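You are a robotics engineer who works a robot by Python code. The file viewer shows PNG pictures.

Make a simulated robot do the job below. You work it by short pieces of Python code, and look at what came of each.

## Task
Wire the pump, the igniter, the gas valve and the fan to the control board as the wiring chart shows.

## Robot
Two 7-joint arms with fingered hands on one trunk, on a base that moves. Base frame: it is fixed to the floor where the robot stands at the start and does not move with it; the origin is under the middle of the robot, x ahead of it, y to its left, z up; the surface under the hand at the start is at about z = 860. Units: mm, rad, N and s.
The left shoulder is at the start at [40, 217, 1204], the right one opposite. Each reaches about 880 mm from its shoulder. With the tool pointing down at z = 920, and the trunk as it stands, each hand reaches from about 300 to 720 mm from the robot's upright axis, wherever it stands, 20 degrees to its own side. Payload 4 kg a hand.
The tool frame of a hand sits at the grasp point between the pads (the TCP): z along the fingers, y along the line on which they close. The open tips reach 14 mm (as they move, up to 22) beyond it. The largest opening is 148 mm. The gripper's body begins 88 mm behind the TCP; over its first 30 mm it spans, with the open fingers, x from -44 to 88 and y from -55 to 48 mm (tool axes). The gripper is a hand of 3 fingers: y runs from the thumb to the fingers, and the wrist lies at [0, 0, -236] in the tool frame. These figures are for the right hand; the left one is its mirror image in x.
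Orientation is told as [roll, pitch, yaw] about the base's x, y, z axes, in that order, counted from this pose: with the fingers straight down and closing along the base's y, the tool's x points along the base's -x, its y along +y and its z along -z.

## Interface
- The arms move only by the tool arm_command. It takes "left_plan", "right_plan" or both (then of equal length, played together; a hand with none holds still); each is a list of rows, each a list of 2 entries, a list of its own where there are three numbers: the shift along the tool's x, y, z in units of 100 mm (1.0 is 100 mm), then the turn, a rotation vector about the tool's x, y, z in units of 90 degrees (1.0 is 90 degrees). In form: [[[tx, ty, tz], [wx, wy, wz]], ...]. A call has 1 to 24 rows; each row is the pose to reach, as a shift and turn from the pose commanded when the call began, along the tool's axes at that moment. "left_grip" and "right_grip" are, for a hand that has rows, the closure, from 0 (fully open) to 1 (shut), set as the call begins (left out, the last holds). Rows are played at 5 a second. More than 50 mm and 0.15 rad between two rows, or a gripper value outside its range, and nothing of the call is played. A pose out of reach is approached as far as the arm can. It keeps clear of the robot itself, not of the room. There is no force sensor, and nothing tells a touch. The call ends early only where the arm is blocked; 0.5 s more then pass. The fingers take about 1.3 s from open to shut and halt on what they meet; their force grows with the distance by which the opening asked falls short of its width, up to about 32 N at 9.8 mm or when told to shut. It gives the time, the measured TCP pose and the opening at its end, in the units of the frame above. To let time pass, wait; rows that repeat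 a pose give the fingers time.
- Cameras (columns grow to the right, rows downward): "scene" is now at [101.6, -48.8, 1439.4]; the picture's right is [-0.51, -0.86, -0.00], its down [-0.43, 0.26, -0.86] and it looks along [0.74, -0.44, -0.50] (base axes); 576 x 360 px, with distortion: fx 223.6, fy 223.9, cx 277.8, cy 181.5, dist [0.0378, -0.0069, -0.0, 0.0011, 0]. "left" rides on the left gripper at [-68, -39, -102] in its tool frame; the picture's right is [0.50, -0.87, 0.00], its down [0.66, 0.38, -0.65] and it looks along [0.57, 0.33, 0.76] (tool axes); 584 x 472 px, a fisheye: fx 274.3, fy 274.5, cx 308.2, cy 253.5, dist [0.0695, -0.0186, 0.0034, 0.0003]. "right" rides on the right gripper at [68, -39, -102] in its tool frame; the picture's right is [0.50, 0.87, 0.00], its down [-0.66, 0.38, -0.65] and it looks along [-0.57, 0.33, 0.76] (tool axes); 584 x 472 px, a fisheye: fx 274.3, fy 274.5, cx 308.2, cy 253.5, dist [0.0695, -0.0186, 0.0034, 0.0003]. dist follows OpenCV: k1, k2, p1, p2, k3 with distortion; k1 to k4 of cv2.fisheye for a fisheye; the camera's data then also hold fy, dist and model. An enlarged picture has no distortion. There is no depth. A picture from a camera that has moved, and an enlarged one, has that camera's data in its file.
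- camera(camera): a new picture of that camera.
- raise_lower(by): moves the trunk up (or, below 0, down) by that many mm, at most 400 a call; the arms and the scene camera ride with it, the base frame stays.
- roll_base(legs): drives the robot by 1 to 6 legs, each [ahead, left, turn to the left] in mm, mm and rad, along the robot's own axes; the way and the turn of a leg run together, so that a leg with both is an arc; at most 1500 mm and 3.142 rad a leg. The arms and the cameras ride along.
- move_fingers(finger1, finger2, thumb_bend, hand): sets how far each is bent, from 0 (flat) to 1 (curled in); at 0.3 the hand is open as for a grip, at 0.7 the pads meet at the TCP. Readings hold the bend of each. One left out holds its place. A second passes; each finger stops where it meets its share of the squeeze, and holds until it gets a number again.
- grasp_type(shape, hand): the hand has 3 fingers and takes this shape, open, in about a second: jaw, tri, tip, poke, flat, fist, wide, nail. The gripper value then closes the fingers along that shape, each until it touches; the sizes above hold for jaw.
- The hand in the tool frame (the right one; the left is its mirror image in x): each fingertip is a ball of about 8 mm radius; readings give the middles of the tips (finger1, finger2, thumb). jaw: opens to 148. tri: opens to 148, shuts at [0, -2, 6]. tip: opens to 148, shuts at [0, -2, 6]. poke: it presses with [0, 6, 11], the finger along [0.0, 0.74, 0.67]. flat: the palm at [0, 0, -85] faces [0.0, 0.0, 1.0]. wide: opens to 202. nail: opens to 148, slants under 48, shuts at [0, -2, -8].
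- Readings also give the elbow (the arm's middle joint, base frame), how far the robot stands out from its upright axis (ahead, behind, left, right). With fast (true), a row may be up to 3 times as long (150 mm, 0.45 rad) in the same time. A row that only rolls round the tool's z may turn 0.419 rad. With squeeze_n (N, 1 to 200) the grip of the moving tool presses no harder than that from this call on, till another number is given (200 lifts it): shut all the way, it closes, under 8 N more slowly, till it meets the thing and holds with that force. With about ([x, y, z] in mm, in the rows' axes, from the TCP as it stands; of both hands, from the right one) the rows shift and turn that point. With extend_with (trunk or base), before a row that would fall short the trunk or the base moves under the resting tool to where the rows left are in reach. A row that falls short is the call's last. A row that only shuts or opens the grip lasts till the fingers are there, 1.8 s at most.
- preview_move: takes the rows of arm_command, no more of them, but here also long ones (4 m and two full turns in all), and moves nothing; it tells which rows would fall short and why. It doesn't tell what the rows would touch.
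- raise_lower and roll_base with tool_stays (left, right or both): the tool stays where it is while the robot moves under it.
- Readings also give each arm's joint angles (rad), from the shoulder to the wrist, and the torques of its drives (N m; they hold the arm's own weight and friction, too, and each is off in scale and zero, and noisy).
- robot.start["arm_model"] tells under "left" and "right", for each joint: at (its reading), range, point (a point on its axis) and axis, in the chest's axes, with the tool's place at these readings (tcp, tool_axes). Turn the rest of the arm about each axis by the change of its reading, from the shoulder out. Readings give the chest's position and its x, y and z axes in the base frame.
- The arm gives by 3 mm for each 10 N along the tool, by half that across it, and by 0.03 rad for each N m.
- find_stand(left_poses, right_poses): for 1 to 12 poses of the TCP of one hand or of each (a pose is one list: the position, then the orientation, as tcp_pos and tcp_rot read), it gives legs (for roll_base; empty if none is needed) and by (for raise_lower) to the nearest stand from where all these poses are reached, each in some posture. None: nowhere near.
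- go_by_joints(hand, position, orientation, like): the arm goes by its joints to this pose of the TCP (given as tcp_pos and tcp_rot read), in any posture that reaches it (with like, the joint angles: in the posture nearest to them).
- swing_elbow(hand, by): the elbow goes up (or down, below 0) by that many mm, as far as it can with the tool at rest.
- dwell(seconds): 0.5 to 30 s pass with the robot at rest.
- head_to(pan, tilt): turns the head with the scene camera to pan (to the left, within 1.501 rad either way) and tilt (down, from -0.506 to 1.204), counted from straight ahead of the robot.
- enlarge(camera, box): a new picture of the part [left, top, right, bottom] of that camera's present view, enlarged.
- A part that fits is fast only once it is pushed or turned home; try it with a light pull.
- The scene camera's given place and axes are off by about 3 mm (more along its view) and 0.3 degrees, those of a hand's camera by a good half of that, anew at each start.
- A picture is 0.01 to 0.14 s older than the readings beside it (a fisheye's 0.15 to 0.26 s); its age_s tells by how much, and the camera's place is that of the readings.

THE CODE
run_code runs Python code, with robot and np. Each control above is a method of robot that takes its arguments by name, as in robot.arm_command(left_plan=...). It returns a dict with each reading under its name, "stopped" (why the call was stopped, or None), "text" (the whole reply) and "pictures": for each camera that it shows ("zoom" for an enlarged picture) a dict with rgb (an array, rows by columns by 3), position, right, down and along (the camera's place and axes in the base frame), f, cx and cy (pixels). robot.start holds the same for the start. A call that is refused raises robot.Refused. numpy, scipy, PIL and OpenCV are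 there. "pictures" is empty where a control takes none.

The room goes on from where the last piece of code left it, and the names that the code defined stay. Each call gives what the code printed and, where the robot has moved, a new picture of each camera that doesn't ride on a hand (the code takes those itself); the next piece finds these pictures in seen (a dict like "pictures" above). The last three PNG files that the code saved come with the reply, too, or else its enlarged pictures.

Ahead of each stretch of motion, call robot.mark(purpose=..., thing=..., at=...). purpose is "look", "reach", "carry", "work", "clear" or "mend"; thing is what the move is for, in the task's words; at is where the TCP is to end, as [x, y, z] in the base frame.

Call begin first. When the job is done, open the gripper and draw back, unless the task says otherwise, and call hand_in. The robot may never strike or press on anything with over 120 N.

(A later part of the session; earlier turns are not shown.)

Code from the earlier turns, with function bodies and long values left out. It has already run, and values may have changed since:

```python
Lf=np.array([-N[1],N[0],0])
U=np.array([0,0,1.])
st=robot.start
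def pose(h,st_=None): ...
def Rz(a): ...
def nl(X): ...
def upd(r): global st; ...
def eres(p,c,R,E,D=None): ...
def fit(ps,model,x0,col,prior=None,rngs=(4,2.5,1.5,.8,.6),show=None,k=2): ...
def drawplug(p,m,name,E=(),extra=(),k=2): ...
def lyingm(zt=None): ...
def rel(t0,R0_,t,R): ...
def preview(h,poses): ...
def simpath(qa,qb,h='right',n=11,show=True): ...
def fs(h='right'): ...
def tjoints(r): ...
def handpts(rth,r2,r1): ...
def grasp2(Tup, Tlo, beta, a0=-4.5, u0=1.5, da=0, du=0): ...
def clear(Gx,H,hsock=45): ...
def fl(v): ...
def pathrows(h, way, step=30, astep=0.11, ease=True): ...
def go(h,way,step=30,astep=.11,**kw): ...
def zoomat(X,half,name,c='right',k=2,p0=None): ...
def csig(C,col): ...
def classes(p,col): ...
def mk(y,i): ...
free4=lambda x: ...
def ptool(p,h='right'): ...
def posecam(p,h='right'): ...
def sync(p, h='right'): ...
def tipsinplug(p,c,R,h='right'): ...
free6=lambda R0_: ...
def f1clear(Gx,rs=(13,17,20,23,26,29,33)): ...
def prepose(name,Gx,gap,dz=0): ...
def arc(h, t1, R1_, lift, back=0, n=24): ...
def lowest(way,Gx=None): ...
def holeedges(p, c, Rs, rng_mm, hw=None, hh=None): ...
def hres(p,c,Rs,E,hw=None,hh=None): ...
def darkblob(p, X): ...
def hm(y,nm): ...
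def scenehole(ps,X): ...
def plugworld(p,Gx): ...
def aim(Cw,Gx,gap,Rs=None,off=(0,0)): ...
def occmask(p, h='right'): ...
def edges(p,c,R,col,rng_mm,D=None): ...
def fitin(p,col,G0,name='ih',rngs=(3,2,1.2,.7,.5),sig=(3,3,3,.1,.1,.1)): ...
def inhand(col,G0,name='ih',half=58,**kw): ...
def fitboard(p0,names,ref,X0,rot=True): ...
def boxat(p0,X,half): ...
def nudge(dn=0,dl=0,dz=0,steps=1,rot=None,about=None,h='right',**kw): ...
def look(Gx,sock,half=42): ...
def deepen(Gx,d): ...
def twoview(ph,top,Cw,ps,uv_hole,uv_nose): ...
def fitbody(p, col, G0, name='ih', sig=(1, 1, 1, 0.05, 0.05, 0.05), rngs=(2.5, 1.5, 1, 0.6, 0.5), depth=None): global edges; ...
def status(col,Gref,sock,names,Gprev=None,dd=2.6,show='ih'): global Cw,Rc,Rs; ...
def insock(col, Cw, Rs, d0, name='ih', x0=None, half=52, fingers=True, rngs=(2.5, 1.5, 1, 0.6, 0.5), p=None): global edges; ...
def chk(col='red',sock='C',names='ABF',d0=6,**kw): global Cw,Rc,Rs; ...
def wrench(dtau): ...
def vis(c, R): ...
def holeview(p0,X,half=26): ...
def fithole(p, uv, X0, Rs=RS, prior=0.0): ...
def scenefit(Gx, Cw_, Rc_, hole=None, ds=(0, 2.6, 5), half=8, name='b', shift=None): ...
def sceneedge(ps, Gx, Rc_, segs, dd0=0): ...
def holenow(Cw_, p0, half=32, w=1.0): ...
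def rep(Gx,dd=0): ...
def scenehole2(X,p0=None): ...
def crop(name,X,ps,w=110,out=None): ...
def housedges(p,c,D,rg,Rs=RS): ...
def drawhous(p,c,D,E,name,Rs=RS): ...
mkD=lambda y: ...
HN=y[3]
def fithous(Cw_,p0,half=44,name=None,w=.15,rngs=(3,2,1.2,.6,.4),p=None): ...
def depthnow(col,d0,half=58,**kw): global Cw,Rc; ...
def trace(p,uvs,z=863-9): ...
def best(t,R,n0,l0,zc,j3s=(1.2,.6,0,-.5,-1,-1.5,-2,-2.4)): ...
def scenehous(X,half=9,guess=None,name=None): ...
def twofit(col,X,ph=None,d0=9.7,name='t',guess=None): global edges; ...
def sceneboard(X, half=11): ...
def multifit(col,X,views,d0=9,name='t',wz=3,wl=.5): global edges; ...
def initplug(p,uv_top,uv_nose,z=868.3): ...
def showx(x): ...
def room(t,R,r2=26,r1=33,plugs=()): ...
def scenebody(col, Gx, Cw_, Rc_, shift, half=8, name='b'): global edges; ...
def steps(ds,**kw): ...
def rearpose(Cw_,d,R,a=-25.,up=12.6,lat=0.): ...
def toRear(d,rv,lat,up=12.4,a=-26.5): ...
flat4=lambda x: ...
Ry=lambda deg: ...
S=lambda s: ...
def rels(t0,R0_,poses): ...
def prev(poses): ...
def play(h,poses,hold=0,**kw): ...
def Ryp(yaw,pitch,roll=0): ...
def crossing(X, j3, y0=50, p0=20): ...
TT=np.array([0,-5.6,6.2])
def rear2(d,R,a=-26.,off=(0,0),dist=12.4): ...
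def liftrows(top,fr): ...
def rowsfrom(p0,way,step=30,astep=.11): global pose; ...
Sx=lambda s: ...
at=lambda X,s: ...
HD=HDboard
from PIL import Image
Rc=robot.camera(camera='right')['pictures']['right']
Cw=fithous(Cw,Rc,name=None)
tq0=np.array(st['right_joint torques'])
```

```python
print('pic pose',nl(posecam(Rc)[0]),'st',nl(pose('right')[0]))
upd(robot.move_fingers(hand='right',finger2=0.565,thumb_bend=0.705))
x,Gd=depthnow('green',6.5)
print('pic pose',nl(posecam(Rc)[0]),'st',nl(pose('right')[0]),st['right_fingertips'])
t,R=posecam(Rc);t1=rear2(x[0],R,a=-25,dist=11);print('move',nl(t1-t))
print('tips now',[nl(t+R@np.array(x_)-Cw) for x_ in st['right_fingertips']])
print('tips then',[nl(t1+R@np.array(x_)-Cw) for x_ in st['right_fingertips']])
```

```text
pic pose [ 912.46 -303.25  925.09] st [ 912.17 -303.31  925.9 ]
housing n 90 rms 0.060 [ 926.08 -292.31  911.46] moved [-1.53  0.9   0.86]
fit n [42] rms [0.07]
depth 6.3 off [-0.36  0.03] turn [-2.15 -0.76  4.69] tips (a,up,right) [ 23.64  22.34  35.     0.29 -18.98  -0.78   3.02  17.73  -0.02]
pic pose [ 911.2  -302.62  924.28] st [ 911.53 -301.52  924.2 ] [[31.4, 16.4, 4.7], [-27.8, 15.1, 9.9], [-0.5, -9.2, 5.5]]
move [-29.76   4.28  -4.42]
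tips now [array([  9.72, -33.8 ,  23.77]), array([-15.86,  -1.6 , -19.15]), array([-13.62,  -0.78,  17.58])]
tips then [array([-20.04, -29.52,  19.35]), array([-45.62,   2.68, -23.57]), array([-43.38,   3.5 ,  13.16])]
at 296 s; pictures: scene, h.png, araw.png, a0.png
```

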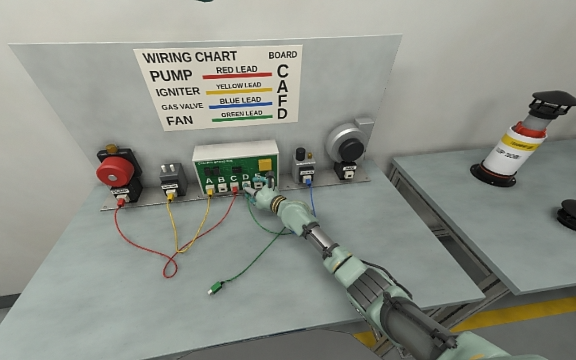

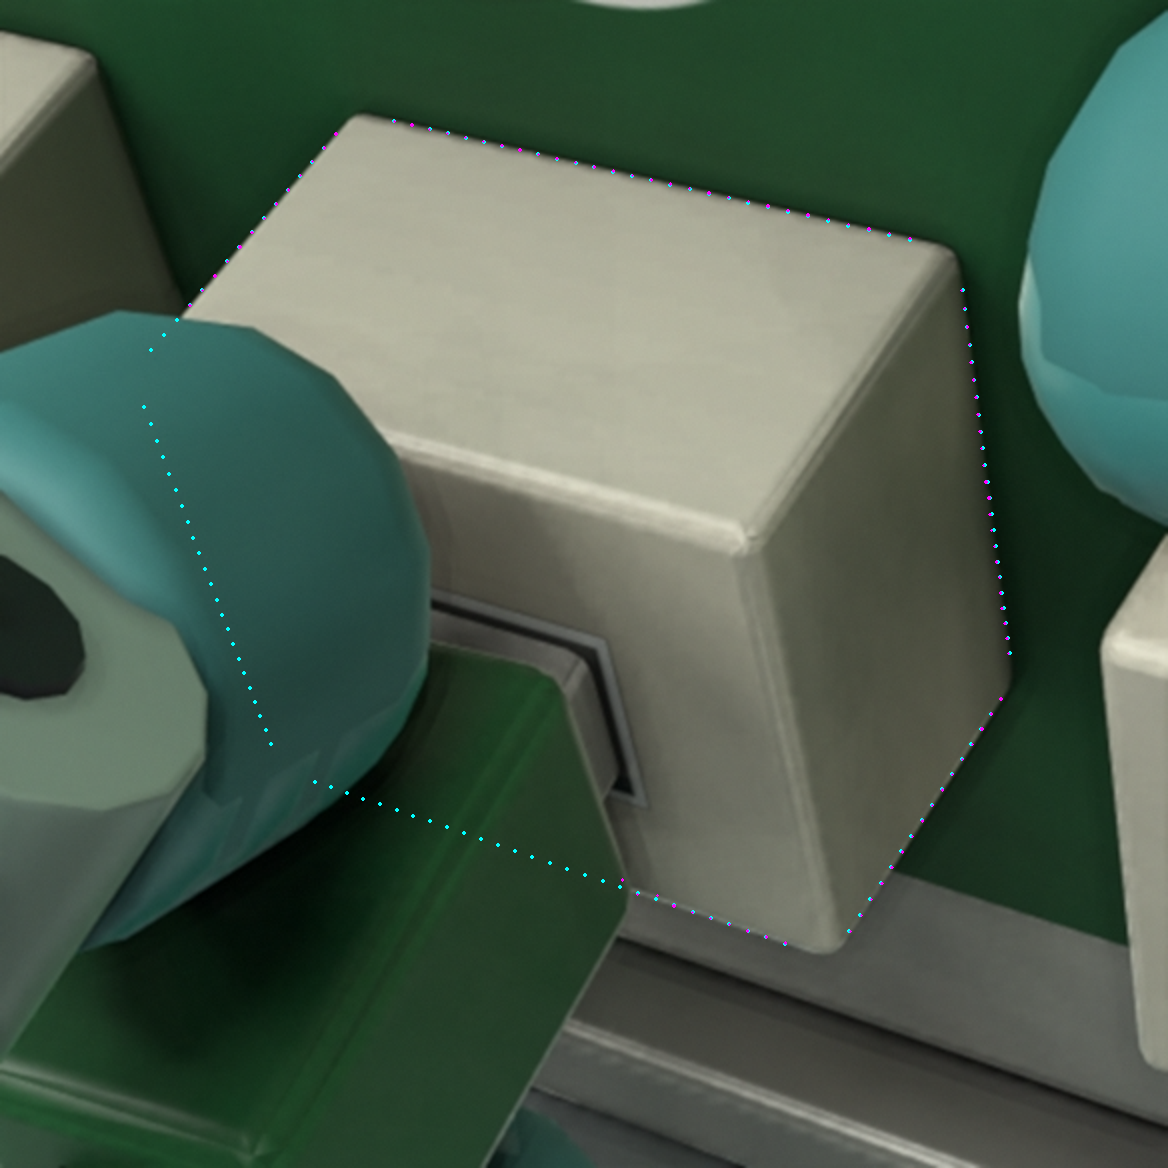

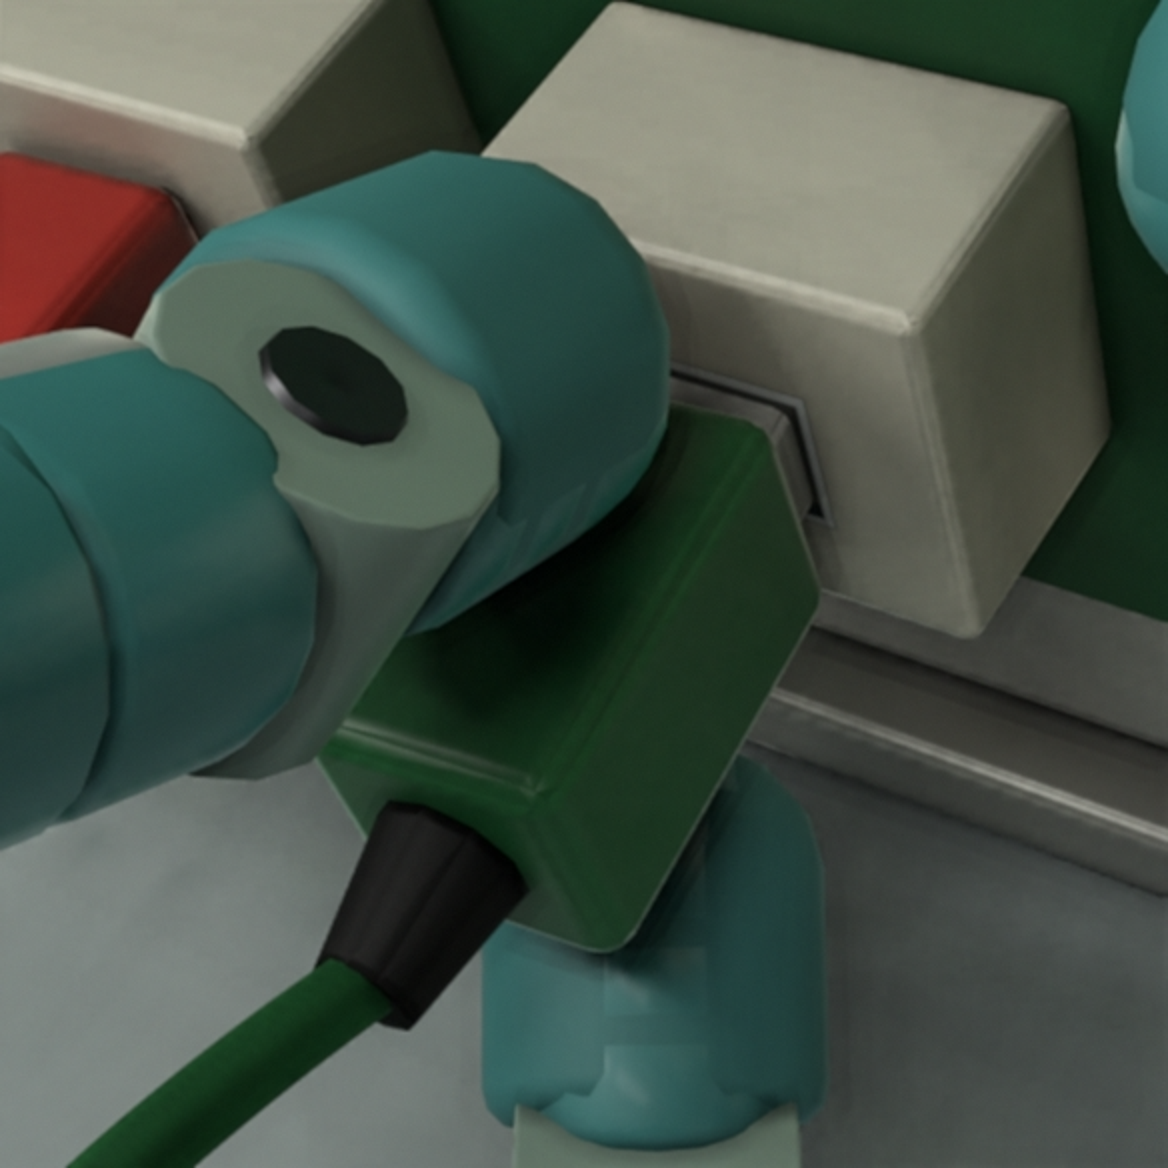

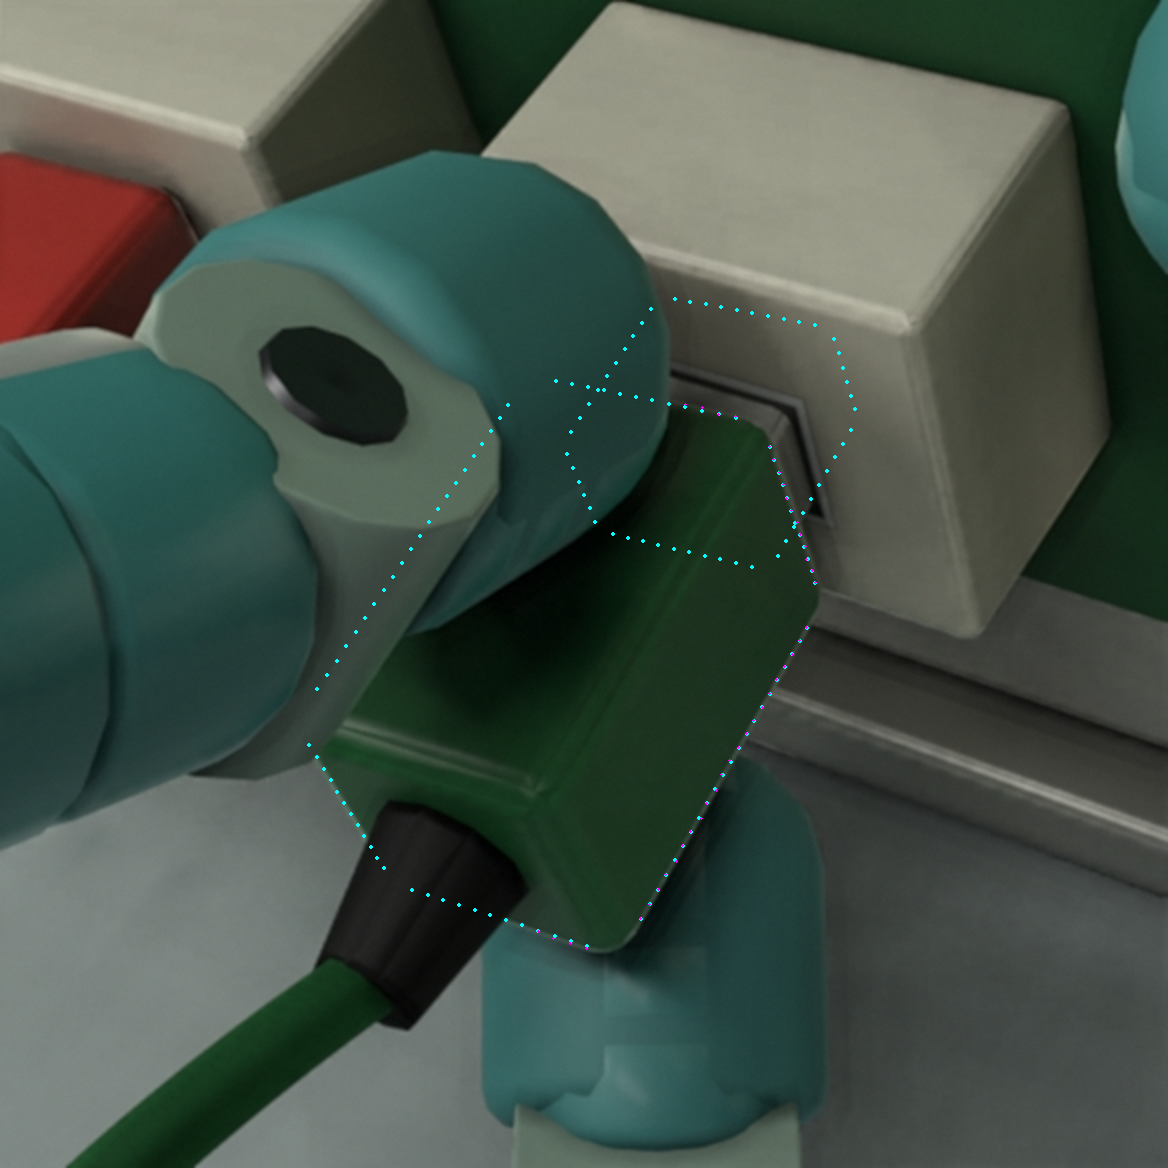

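```python
t1=rear2(x[0],R,a=-25,dist=11,off=(-1.5,0));d=nl(t1-t);print(d)
steps([(-9,0,0.3),(-21,0.5,0),(d[0]+2,d[1]*.7,d[2]*.6),tuple(d)])
upd(robot.move_fingers(hand='right',finger2=0.68,thumb_bend=0.712,finger1=0.575))
print(st['right_bend'],st['right_fingertips'])
tq0=np.array(st['right_joint torques'])
x,Gd=depthnow('green',6.3,half=70)
t,R=posecam(Rc);print('tips now',[nl(t+R@np.array(x_)-Cw) for x_ in st['right_fingertips']])
```

```text
[-29.76   2.78  -4.42]
t 297.8 at [ 884.04 -297.57  922.  ] err [2.27 1.17 2.22] rot err deg [0.2  0.1  0.34] q [ 0.53  0.1  -0.5   1.27  0.94 -0.41  1.92] elbow z 958.9
[0.57, 0.69, 0.7] [[27.8, 16.5, 6.1], [-8.8, 5.4, 5.4], [0.5, -6.6, 4.4]]
housing n 61 rms 0.068 [ 927.62 -291.39  910.84] moved [ 1.54  0.92 -0.62]
fit n [53] rms [0.06]
depth 5.7 off [-0.84  1.13] turn [-1.19  5.52  6.88] tips (a,up,right) [ -5.34  13.98  23.44 -22.87  -6.24  -3.89 -23.92   8.67  -6.7 ]
tips now [array([-17.94, -26.38,  17.57]), array([-40.47,  -1.86,  -1.27]), array([-40.44,   1.19,  13.64])]
at 299 s; pictures: scene, h.png, araw.png, a0.png
```

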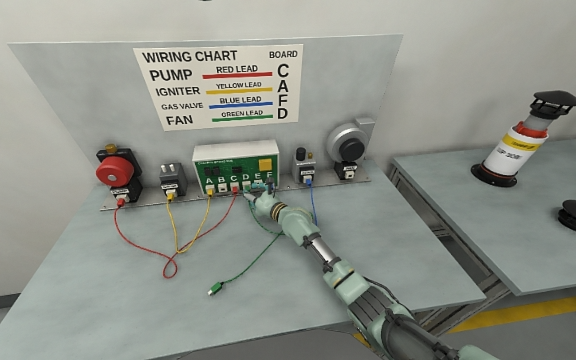

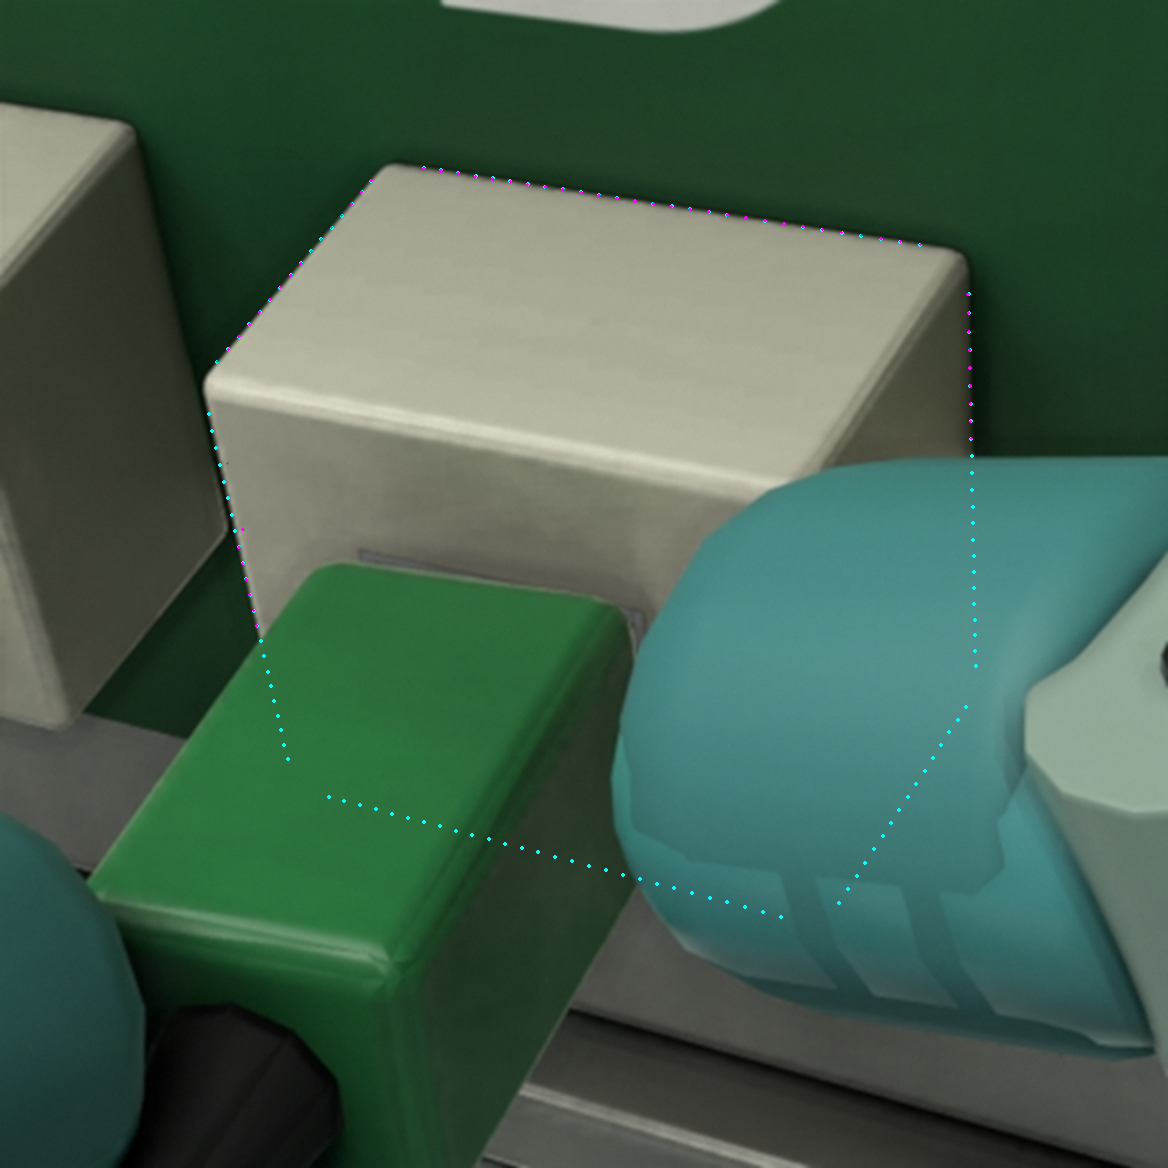

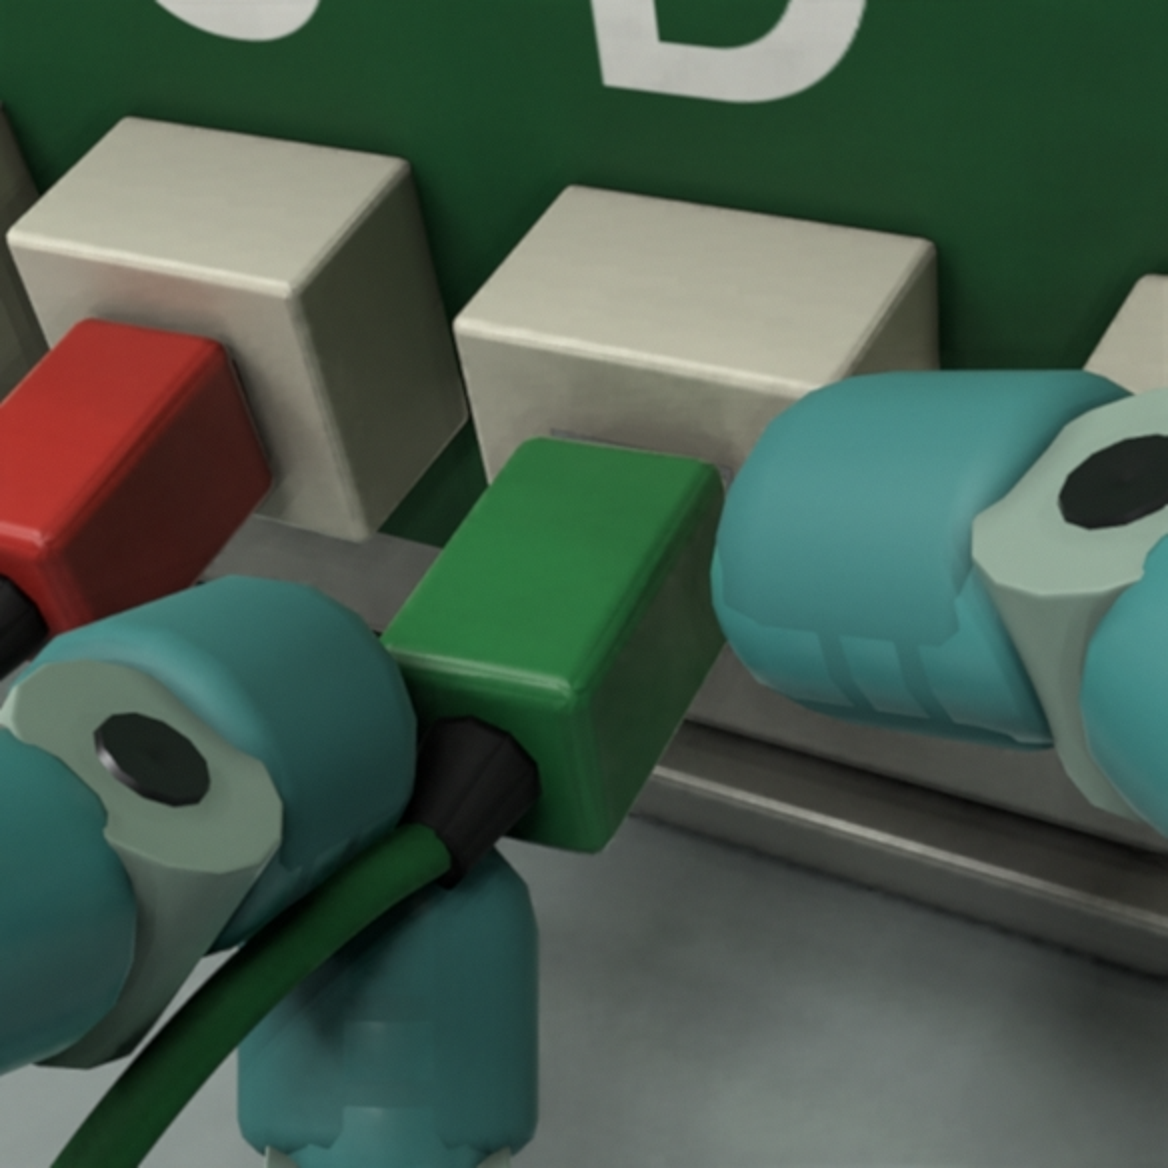

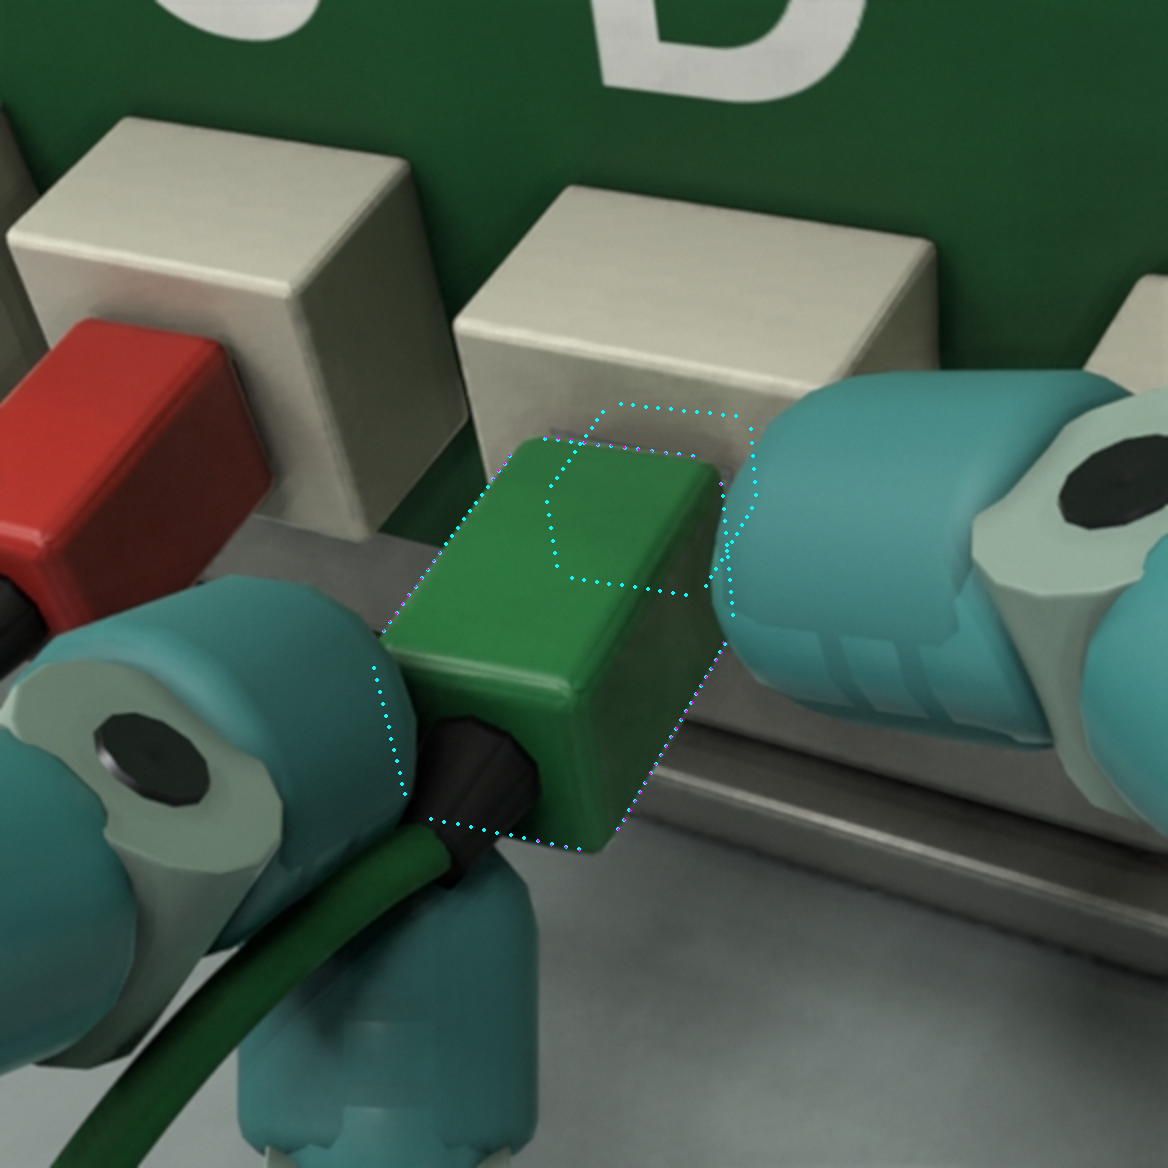

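```python
upd(robot.move_fingers(hand='right',finger2=0.625))
print(st['right_bend'],st['right_fingertips'])
x,Gd=depthnow('green',6.0,half=70)
t,R=posecam(Rc);print('tips now',[nl(t+R@np.array(x_)-Cw) for x_ in st['right_fingertips']],'nominal thumb',nl(t+R@TT-Cw))
```

```text
[0.57, 0.62, 0.71] [[27.8, 16.5, 6.1], [-19.9, 12.0, 5.5], [0.3, -6.0, 5.4]]
housing n 59 rms 0.071 [ 926.95 -292.69  912.11] moved [-0.67 -1.3   1.27]
fit n [50] rms [0.06]
depth 5.7 off [-0.94  1.23] turn [-1.64  3.34  6.78] tips (a,up,right) [ -4.94  16.69  24.42 -25.71 -15.16  -4.73 -22.77  11.71  -5.91]
tips now [array([-17.88, -27.21,  19.81]), array([-43.73,  -1.72, -11.46]), array([-39.44,   0.65,  15.14])] nominal thumb [-38.82   0.98  14.51]
at 300 s; pictures: scene, h.png, araw.png, a0.png
```

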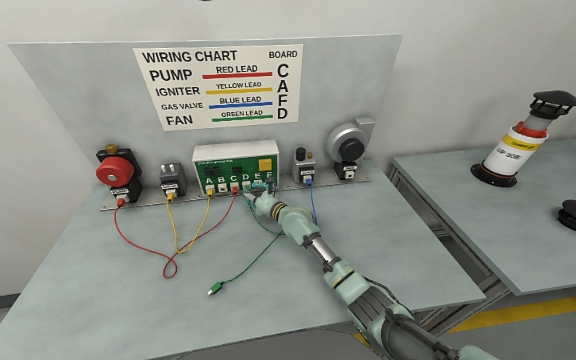

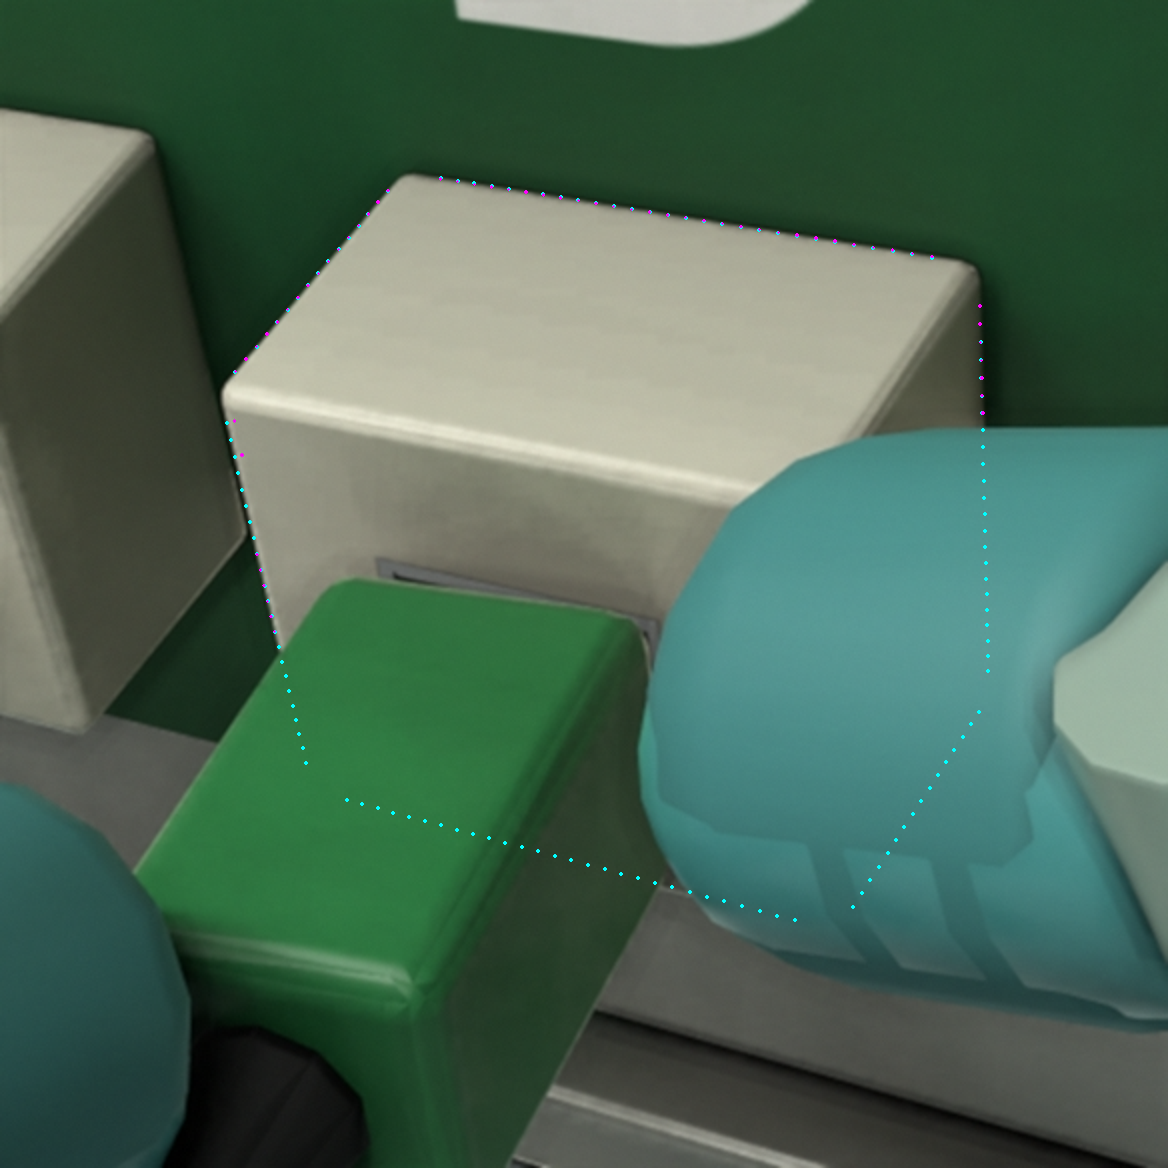

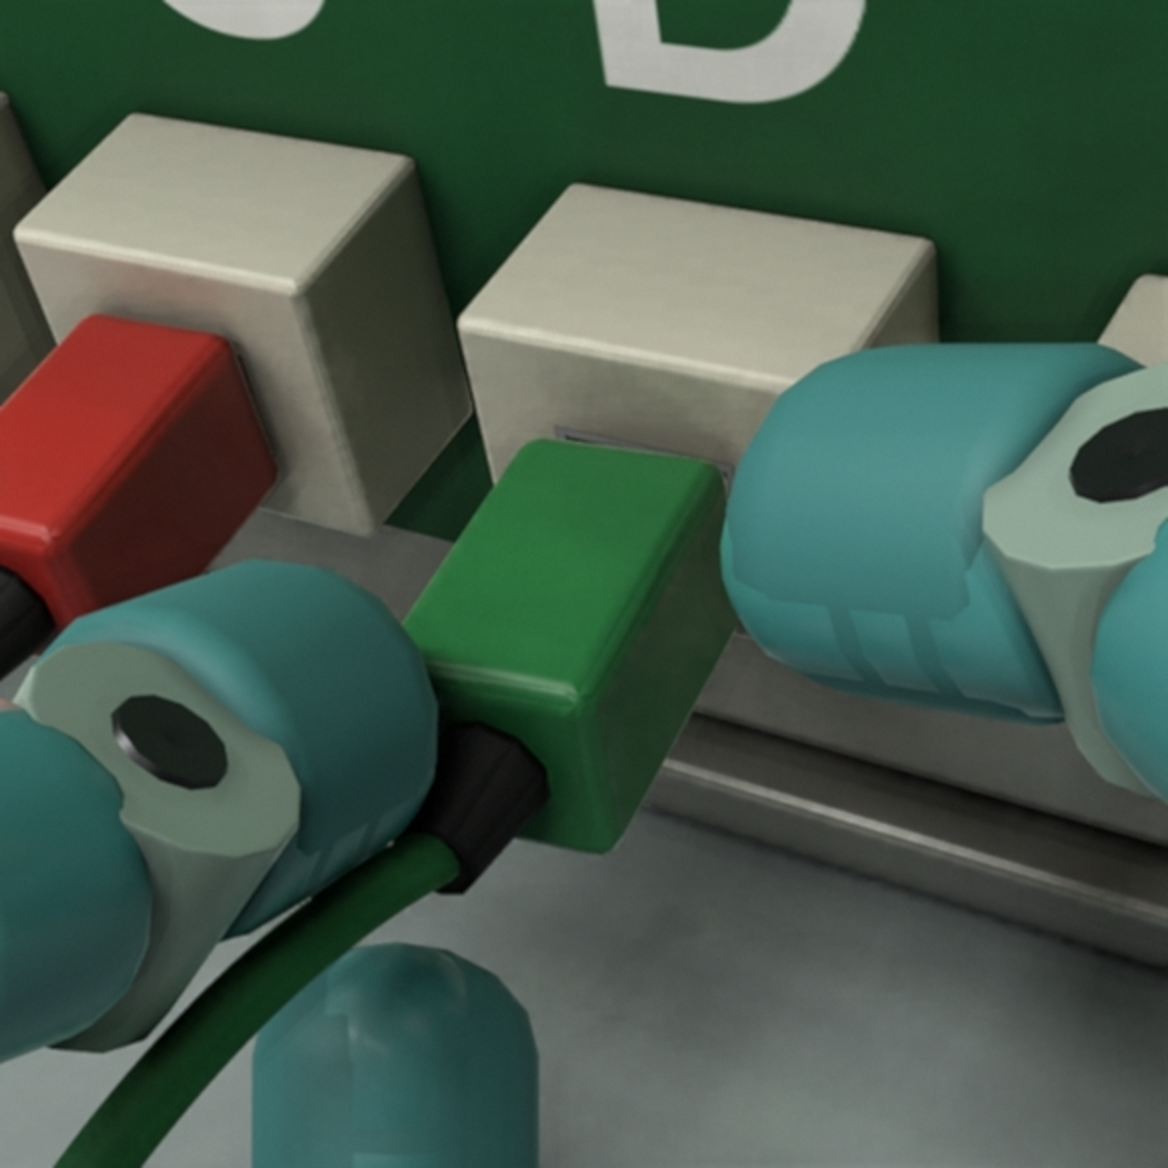

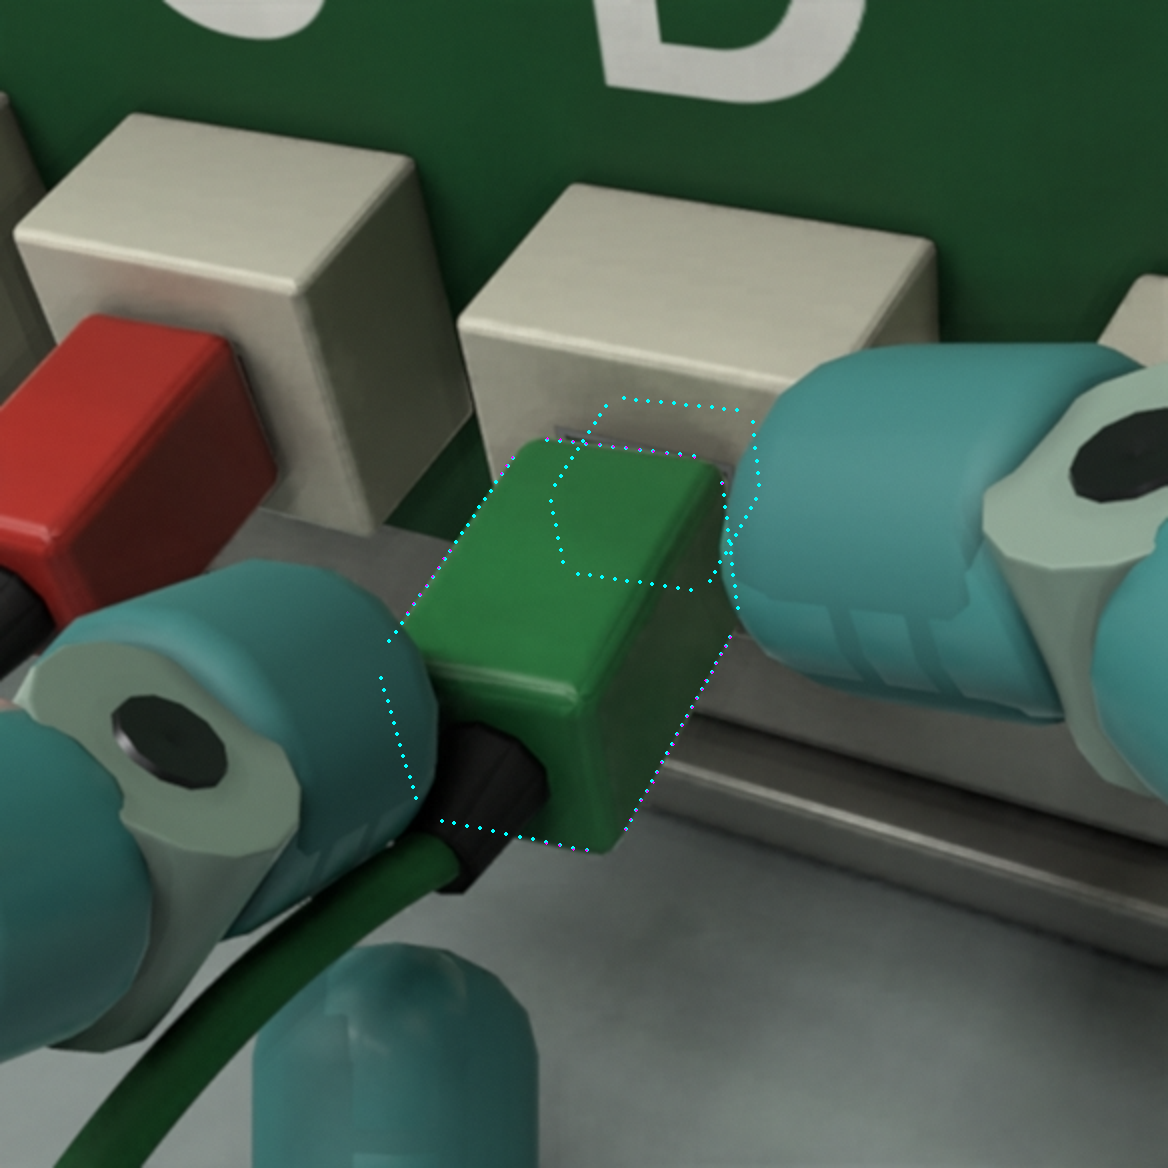

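```python
steps([(1.2,-4.6,-0.4)])
upd(robot.move_fingers(hand='right',finger2=0.655))
print(st['right_bend'],st['right_fingertips'])
x,Gd=depthnow('green',5.7,half=70)
t,R=posecam(Rc);print('tips now',[nl(t+R@np.array(x_)-Cw) for x_ in st['right_fingertips']],'nominal thumb',nl(t+R@TT-Cw))
```

```text
t 301.1 at [ 883.76 -302.76  921.8 ] err [-2.63 -0.04  0.1 ] rot err deg [0. 0. 0.] q [ 0.54  0.12 -0.51  1.27  0.95 -0.41  1.91] elbow z 962.2
[0.57, 0.65, 0.7] [[27.8, 16.5, 6.1], [-14.6, 8.8, 6.3], [0.4, -6.9, 5.1]]
housing n 63 rms 0.046 [ 926.67 -292.07  911.35] moved [-0.28  0.62 -0.76]
fit n [60] rms [0.08]
depth 6.1 off [-0.74  0.57] turn [-1.56  2.84  9.27] tips (a,up,right) [ -5.95  16.17  27.61 -23.79  -9.6   -1.96 -22.97  12.04  -3.89]
tips now [array([-16.95, -31.08,  18.51]), array([-40.52,  -5.57,  -6.99]), array([-39.01,  -2.86,  14.54])] nominal thumb [-37.91  -2.92  13.18]
at 302 s; pictures: scene, h.png, araw.png, a0.png
```

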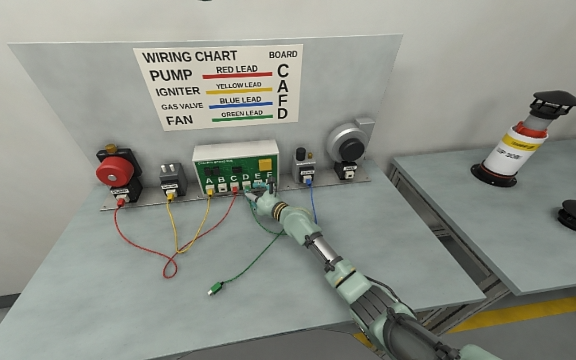

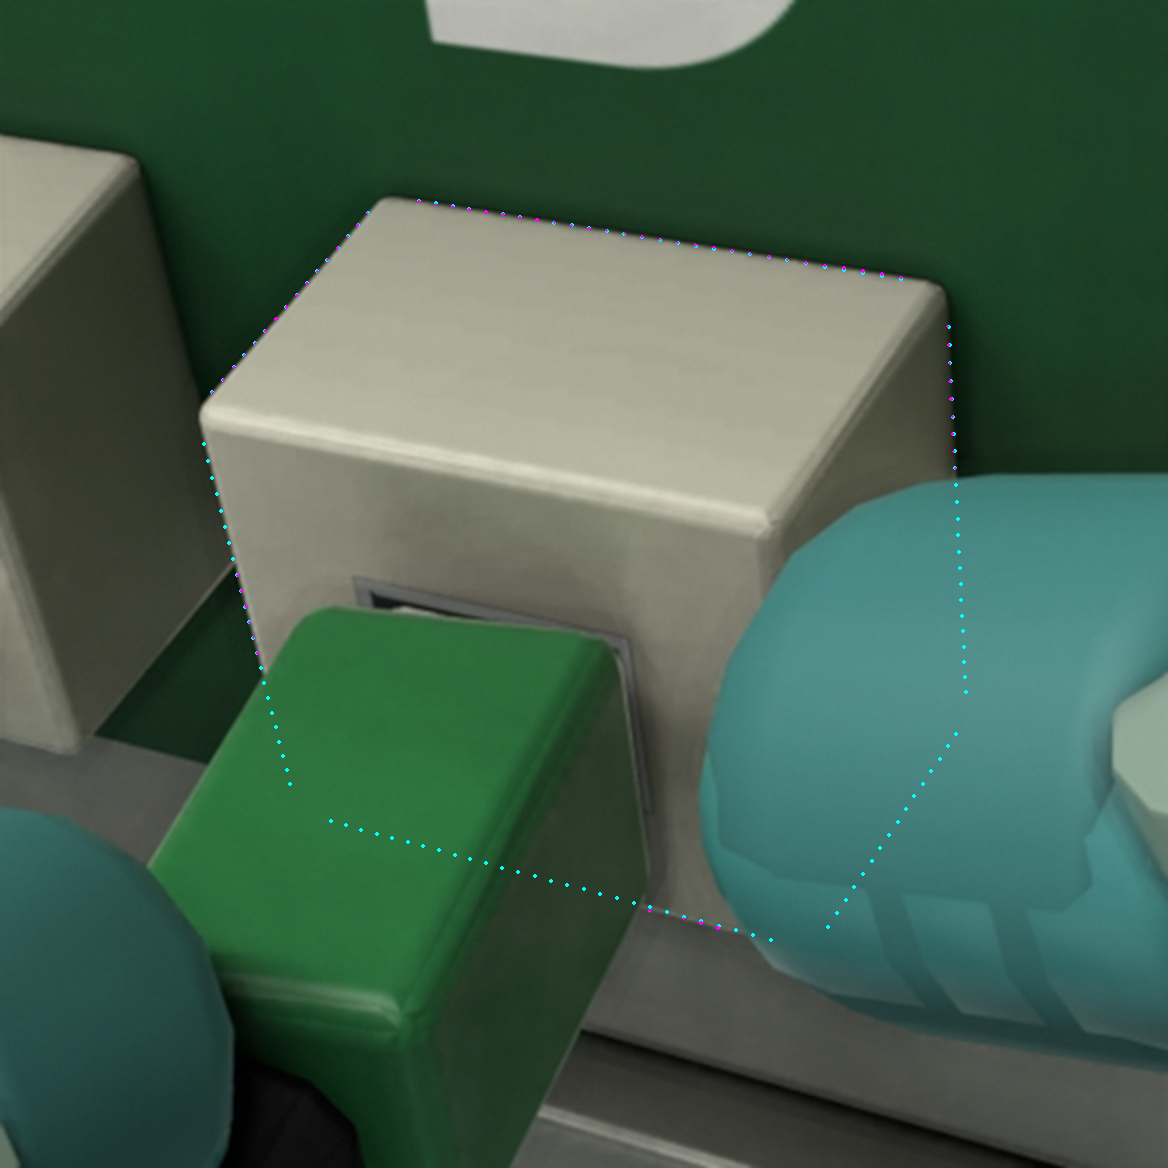

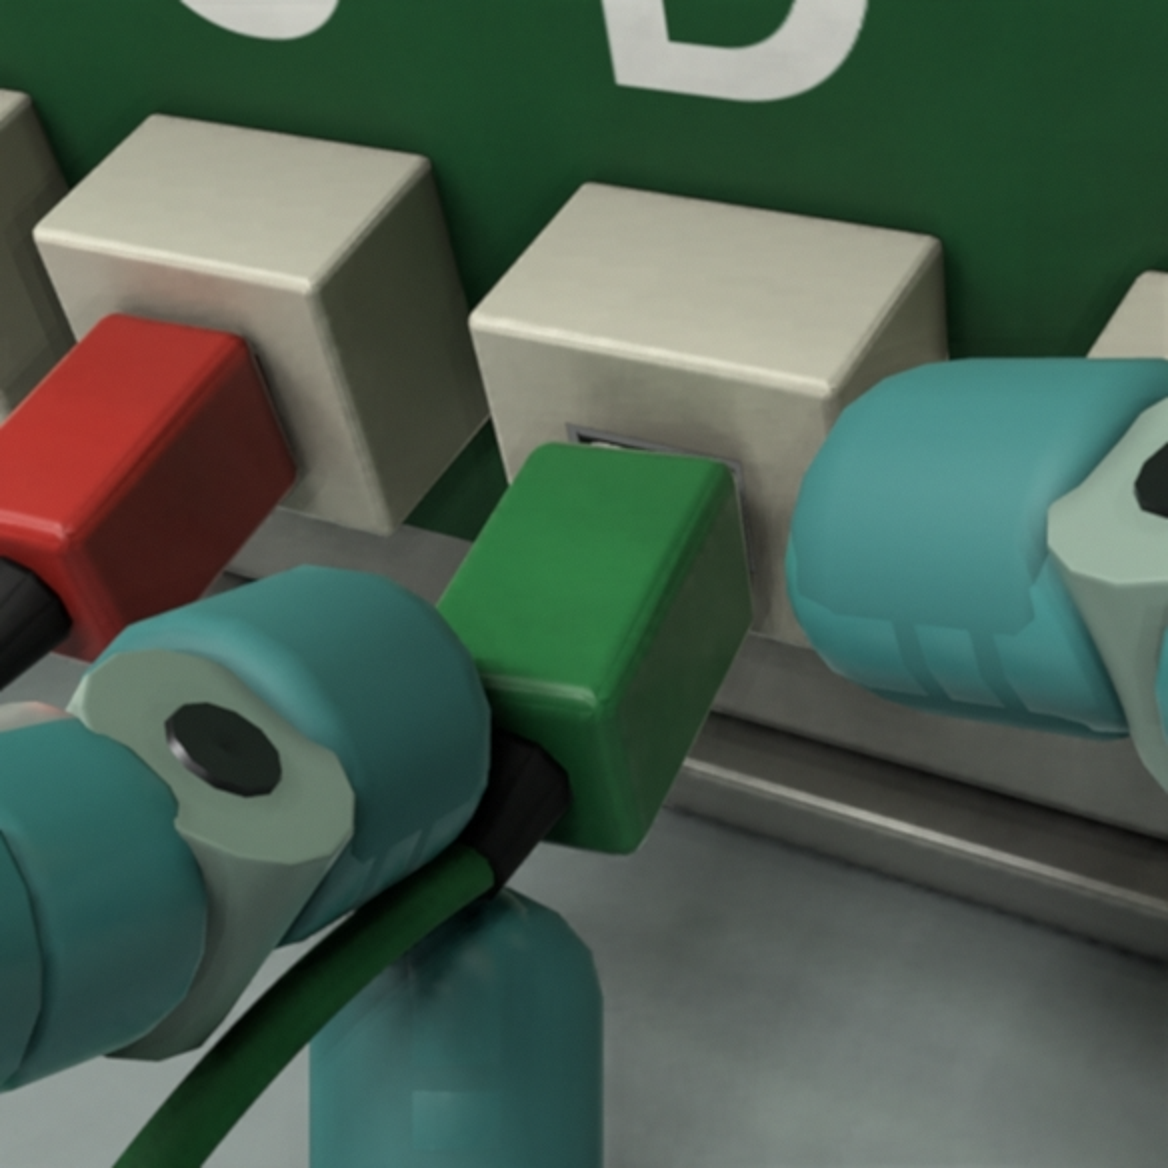

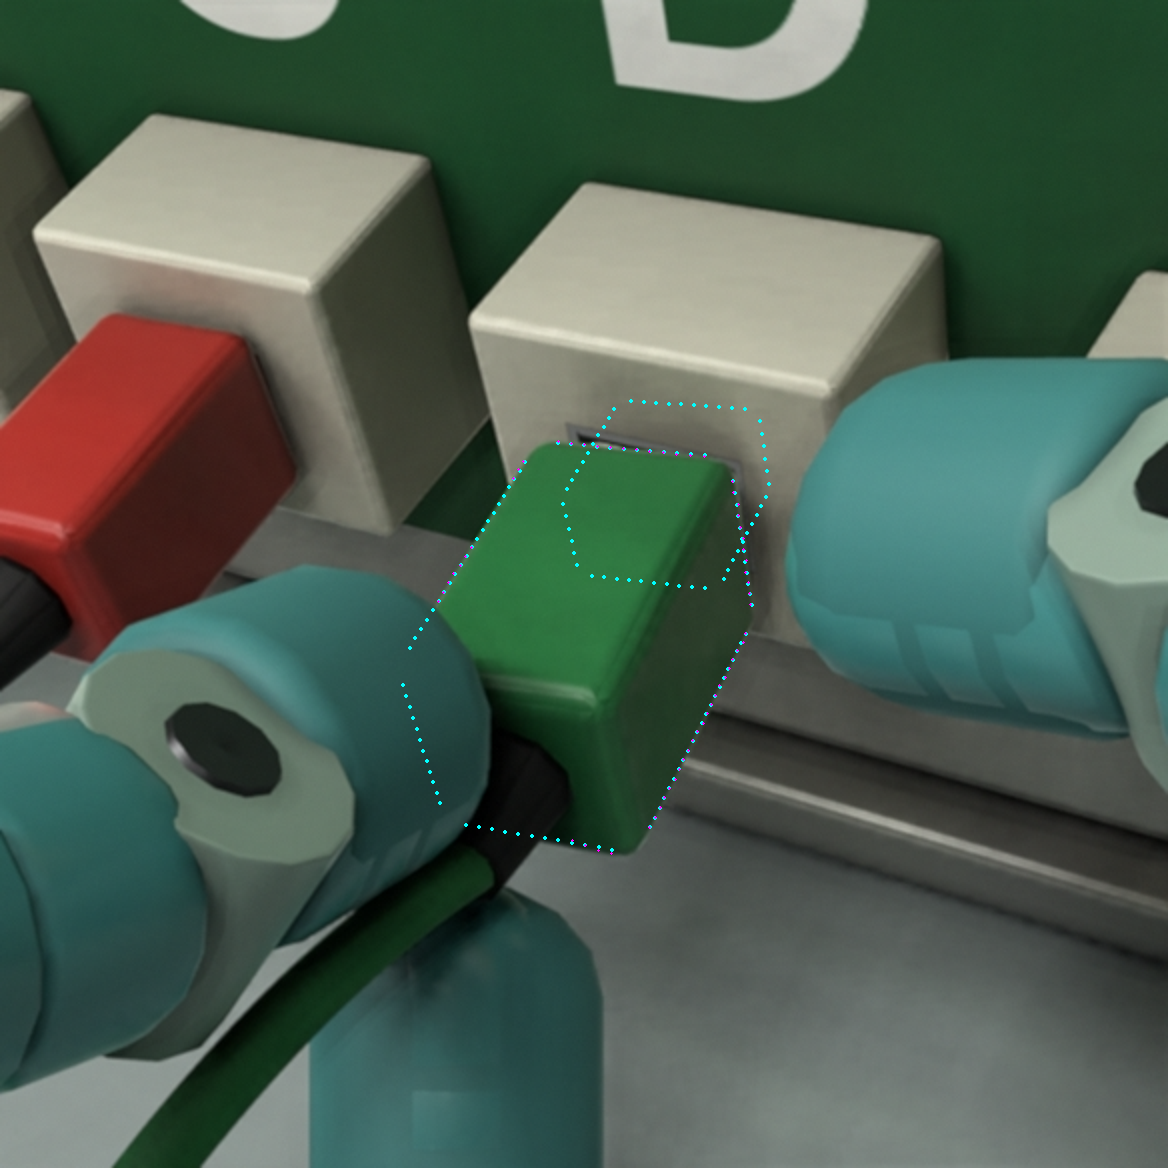

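```python
steps([(2.5,1.2,-0.7),(5,3.8,-1.7),(7.5,5.6,-2.4),(10,6,-2.5)])
print(st['right_bend'],st['right_fingertips'],'F',wrench(np.array(st['right_joint torques'])-tq0))
x,Gd=depthnow('green',7.5,half=70)
t,R=posecam(Rc);print('tips now',[nl(t+R@np.array(x_)-Cw) for x_ in st['right_fingertips']],'nominal thumb',nl(t+R@TT-Cw))
```

```text
t 303.3 at [ 891.19 -295.89  920.8 ] err [-2.76  1.12  1.5 ] rot err deg [ 0.16 -0.05  0.3 ] q [ 0.57  0.11 -0.55  1.21  0.99 -0.37  1.87] elbow z 968.2
[0.57, 0.65, 0.7] [[27.8, 16.5, 6.1], [-14.6, 8.8, 6.3], [-0.1, -6.5, 6.2]] F [ 8.7  -0.21 -5.15]
housing n 60 rms 0.041 [ 925.21 -292.62  912.58] moved [-1.46 -0.55  1.24]
fit n [57] rms [0.08]
depth 8.9 off [0.18 0.46] turn [-2.26  1.56 -5.63] tips (a,up,right) [  5.33  15.47  25.23 -20.15  -9.66   1.23 -18.73  11.2   -1.42]
tips now [array([-10.46, -23.49,  17.15]), array([-34.2 ,   1.94,  -8.28]), array([-31.92,   5.22,  12.42])] nominal thumb [-31.58   4.57  11.89]
at 303 s; pictures: scene, h.png, araw.png, a0.png
```

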